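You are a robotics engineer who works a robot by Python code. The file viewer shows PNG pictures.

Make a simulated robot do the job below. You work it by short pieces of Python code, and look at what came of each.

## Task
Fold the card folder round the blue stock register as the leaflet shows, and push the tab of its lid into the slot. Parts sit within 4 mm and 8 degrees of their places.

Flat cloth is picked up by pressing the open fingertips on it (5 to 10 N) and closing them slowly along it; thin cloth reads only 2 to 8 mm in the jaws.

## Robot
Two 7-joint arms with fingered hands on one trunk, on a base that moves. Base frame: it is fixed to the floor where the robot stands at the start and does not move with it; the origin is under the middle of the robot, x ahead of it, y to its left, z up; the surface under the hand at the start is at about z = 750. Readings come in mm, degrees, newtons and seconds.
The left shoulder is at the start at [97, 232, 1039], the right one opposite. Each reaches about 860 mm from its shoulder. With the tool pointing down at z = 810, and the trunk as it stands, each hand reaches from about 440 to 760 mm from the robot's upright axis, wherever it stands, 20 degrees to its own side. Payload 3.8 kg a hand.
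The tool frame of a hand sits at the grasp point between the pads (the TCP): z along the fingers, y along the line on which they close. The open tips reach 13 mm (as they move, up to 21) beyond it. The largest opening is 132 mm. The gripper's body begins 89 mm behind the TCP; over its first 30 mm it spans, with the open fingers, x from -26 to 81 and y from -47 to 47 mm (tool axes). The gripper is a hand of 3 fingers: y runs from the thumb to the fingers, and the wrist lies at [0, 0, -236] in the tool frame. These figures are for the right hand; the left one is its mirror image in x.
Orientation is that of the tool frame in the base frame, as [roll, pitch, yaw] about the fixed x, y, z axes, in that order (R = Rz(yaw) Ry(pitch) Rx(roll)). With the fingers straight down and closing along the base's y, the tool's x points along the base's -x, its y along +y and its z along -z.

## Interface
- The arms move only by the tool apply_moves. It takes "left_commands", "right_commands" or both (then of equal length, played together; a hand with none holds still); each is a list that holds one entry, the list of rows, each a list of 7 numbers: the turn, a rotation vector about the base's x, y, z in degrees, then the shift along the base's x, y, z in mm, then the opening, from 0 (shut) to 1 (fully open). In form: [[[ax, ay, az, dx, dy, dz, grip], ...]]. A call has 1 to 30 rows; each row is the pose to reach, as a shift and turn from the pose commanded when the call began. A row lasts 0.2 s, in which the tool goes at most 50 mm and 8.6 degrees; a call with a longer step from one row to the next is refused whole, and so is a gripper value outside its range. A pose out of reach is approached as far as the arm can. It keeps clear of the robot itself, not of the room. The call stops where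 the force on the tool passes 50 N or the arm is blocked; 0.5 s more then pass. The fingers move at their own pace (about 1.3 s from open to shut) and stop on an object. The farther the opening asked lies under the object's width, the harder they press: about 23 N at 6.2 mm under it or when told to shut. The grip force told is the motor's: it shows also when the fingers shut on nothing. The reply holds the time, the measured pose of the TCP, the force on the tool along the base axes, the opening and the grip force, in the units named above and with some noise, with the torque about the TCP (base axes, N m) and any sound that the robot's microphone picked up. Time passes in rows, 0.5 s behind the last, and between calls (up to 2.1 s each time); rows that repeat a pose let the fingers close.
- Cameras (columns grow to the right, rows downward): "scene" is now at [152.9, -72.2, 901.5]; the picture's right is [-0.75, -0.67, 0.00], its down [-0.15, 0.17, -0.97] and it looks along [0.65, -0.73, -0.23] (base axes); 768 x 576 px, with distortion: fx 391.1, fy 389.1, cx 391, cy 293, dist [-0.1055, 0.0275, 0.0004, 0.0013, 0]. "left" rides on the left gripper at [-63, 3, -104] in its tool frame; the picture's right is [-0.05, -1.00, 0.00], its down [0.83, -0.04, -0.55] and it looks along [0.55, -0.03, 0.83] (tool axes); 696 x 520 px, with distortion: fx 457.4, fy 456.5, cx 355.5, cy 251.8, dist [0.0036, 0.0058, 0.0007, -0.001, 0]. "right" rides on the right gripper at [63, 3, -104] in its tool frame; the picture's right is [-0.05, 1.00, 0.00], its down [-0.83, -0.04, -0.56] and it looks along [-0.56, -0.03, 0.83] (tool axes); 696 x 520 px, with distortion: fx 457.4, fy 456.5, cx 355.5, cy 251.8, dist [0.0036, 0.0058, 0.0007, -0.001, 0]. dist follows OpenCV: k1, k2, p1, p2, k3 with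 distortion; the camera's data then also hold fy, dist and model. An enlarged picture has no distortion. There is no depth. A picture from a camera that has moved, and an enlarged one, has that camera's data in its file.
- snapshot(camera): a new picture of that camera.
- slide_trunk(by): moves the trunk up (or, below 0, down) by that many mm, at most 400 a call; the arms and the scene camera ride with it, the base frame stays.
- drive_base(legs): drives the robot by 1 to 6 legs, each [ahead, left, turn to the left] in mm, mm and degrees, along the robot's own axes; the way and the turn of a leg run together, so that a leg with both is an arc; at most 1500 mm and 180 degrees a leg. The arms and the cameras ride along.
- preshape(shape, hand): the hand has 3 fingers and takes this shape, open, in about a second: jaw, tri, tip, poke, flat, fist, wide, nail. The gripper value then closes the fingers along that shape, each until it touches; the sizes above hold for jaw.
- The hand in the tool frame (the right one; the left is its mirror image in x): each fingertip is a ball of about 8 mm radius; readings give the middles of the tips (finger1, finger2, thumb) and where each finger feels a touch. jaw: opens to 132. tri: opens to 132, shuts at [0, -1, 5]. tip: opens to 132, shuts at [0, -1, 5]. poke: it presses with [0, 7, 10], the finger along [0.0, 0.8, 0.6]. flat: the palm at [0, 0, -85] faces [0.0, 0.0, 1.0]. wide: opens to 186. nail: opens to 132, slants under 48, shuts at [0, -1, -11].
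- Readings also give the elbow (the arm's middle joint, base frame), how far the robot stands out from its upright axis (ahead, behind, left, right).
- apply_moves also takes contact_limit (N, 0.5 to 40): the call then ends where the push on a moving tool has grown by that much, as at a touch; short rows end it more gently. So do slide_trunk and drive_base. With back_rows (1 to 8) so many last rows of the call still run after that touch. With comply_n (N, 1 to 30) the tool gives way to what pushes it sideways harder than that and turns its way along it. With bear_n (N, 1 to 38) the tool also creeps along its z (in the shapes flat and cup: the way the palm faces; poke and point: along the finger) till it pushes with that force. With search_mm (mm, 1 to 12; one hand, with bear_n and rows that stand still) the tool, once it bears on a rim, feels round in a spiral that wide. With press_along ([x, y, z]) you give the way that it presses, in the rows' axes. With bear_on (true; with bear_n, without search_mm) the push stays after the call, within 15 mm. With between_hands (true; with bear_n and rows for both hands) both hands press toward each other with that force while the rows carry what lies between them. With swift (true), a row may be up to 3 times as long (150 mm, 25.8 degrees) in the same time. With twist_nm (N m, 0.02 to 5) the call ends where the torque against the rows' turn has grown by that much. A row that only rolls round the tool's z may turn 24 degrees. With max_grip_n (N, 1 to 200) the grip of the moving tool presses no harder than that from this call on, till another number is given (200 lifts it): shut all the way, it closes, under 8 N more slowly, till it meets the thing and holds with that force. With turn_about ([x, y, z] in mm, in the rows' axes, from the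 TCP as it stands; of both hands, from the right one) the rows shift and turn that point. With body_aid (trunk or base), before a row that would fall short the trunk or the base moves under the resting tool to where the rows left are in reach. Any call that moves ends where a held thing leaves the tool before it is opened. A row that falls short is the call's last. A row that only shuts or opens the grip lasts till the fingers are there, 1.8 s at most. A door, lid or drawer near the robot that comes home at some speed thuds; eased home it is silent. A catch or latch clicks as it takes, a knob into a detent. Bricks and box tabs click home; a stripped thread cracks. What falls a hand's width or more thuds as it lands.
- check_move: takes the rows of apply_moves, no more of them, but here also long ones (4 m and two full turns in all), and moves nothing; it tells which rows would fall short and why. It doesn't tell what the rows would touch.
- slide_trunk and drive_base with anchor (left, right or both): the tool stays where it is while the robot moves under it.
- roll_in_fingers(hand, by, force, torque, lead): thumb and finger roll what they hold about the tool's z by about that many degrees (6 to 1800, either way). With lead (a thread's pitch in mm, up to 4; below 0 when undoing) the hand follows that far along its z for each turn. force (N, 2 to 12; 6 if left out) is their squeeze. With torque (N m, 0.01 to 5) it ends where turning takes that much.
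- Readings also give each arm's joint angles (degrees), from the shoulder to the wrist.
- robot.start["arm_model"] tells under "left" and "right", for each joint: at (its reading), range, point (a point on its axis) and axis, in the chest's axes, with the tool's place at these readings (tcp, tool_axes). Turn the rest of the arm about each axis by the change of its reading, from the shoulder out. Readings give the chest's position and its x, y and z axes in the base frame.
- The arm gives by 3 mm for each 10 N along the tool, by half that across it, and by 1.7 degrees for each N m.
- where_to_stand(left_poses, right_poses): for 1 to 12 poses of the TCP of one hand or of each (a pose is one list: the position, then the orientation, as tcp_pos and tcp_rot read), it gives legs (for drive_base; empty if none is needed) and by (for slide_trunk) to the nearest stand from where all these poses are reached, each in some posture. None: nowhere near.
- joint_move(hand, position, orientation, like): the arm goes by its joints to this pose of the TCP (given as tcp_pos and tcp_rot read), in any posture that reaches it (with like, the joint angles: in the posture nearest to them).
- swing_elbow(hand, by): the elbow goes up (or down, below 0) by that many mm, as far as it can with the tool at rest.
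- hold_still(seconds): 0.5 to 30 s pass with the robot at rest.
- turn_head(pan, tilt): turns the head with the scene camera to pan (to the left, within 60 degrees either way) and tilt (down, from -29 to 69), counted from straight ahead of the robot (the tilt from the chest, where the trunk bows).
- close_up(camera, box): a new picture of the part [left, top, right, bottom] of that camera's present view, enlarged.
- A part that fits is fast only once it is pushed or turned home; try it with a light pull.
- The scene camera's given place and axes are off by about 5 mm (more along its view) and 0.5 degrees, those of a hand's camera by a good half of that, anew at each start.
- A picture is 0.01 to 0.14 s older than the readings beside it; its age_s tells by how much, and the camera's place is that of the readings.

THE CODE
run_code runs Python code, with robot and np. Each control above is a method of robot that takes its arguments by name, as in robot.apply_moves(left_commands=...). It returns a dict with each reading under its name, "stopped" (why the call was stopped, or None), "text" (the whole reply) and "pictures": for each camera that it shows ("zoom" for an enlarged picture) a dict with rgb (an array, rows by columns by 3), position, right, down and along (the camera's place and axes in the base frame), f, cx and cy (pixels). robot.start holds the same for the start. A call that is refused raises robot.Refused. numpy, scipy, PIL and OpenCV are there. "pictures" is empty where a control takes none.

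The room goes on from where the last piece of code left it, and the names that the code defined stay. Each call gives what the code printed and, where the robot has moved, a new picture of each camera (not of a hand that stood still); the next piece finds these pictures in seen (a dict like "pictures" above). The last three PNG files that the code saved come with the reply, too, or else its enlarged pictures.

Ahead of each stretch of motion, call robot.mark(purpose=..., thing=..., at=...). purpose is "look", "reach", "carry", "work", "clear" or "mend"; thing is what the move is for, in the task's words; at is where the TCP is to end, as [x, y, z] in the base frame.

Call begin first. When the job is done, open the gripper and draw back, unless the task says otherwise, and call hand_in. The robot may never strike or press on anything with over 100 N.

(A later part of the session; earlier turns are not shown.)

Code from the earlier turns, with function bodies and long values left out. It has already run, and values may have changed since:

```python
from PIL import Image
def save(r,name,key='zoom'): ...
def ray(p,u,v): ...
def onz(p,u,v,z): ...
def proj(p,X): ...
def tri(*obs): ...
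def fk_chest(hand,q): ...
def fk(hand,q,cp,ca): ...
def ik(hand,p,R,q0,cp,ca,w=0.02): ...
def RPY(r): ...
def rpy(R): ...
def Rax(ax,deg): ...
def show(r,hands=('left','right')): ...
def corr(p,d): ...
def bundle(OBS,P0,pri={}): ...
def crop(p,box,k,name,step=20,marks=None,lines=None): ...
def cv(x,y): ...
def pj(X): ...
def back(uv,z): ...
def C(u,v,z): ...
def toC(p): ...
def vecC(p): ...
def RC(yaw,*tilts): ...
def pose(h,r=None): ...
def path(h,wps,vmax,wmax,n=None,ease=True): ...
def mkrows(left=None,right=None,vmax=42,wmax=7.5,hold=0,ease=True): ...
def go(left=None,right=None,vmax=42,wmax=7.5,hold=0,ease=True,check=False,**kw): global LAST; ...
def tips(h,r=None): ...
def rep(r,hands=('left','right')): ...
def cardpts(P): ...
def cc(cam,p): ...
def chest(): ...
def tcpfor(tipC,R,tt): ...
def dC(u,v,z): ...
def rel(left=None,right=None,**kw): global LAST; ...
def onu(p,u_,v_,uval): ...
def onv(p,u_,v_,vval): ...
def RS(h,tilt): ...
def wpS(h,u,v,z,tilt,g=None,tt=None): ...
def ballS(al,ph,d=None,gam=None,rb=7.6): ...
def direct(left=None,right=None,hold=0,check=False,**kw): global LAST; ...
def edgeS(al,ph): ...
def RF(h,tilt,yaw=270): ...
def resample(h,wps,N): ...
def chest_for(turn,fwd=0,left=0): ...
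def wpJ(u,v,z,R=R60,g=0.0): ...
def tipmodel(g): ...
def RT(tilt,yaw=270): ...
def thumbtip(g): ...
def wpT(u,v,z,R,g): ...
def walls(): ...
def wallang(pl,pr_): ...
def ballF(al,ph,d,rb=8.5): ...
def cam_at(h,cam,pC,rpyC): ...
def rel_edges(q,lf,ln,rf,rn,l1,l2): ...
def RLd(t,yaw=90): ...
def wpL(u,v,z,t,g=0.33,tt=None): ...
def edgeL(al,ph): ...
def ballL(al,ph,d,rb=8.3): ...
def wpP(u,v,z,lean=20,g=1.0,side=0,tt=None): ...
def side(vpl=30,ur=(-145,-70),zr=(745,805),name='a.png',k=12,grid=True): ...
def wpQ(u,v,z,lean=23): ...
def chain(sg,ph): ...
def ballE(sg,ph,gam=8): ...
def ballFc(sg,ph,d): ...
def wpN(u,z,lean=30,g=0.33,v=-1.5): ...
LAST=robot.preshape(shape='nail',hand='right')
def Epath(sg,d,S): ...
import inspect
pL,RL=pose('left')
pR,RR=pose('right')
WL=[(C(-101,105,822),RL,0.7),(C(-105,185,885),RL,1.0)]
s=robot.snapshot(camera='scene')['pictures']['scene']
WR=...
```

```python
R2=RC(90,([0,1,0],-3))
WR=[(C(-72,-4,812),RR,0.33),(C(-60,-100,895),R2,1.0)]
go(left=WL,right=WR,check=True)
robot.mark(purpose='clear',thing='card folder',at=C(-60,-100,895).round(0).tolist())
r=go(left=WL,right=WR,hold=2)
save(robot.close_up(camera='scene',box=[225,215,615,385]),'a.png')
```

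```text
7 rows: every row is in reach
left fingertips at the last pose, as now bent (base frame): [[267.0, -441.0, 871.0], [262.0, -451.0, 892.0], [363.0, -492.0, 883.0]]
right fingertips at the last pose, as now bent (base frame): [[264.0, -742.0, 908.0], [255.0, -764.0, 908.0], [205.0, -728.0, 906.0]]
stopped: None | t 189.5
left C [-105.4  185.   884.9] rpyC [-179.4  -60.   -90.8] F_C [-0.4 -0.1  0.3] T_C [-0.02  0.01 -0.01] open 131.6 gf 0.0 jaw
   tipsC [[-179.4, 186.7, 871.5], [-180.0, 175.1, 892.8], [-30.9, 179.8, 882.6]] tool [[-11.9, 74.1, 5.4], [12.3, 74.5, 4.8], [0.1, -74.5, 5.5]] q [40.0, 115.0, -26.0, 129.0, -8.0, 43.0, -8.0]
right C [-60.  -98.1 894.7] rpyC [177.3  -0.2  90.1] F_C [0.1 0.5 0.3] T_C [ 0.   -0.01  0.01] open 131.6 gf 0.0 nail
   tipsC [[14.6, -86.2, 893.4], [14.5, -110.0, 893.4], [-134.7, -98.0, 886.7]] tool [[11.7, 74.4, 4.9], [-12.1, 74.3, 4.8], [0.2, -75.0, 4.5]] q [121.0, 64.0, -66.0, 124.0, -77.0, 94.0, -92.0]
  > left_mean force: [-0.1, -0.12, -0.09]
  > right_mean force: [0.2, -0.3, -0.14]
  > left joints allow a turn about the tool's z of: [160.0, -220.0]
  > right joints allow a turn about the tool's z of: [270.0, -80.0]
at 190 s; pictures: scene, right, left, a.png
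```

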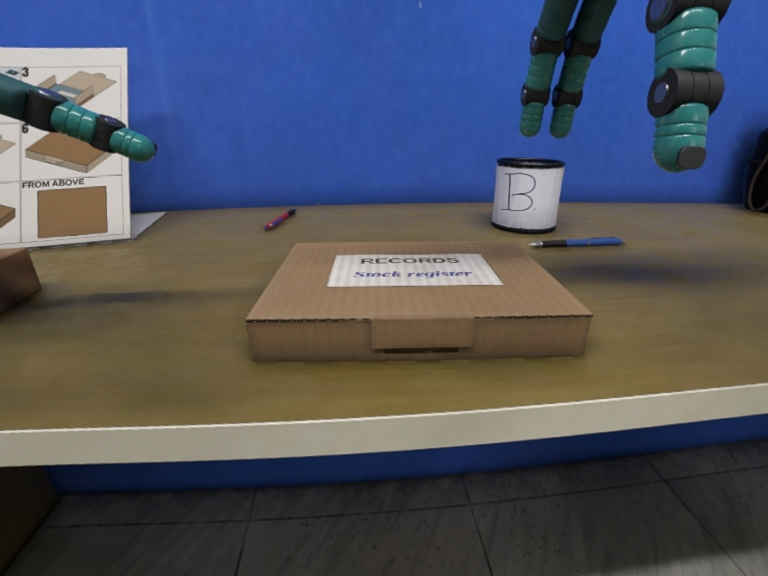

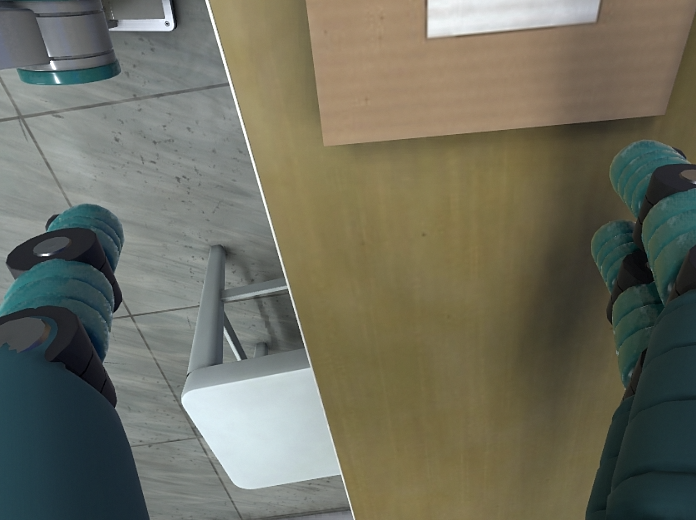

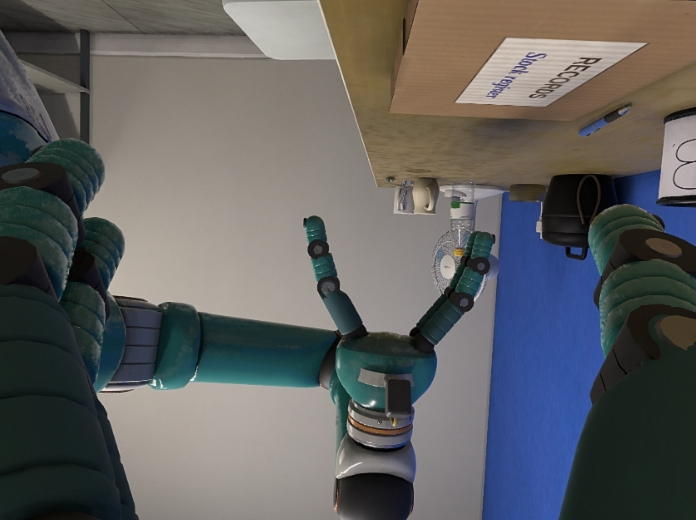

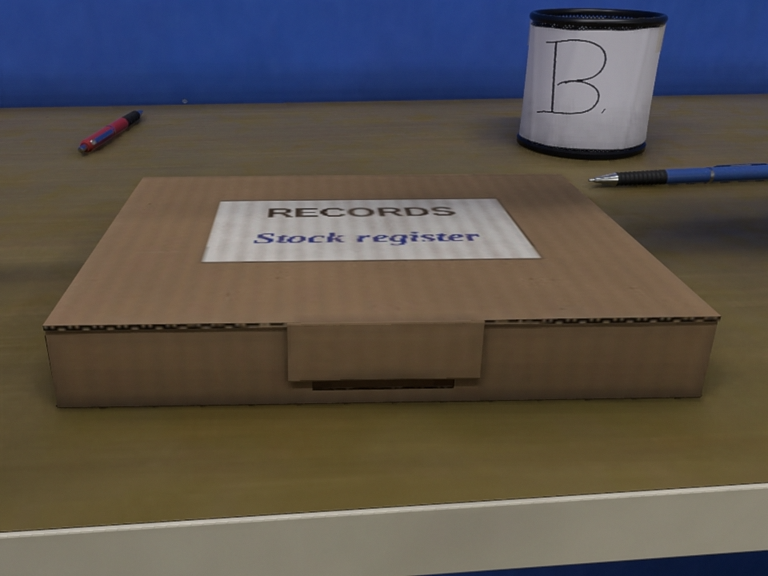

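```python
save(robot.close_up(camera='scene',box=[0,40,170,255]),'a.png')
p=save(robot.close_up(camera='scene',box=[340,300,500,375]),'b.png')
s=robot.snapshot(camera='scene')['pictures']['scene'];q=cc('scene',s)
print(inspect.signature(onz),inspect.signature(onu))
for nm,px in [('lid FL',(246,320.5)),('lid FR',(593,315.5)),('lid BL',(296,242.5)),('lid BR',(516,242))]:
    try: print(nm,toC(onz(q,px,781.5)).round(1))
    except Exception as e: print(nm,e)
```

```text
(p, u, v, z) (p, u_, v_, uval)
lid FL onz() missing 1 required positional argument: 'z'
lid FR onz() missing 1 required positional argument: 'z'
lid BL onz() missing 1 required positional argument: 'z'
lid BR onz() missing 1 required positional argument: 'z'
at 190 s; pictures: a.png, b.png
```

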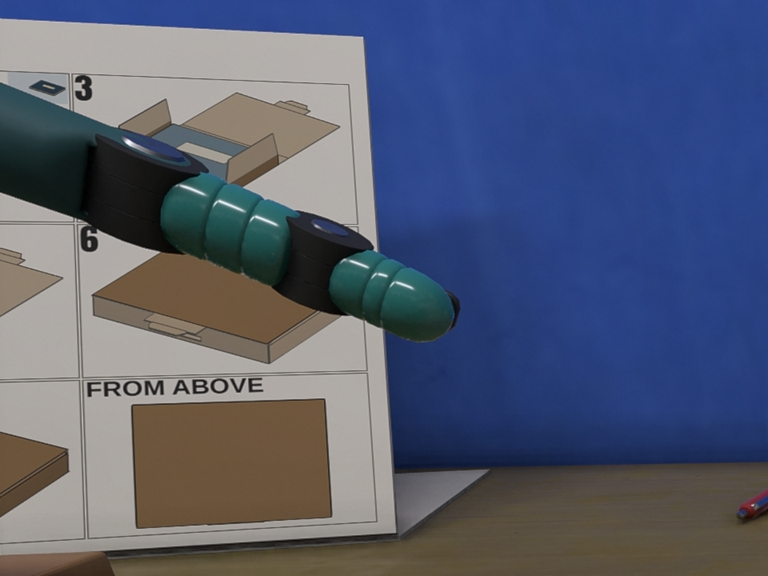

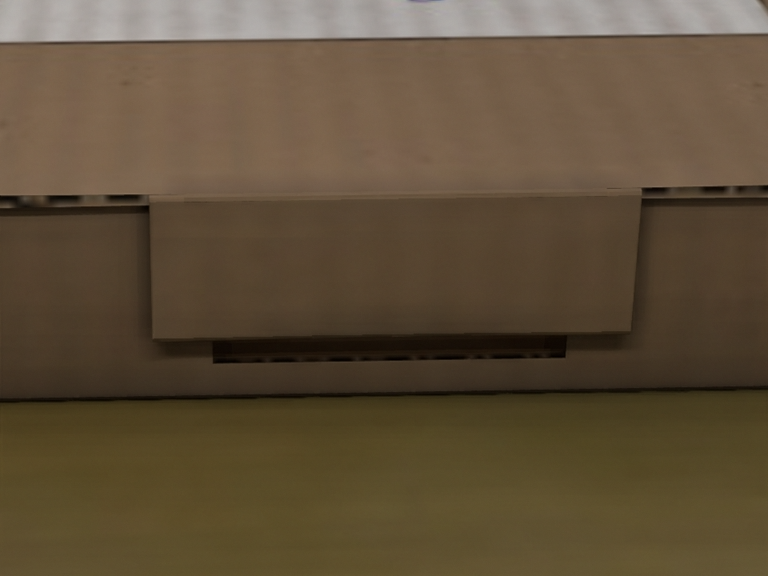

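Request:
hand_in()

```text
Handed in.
```

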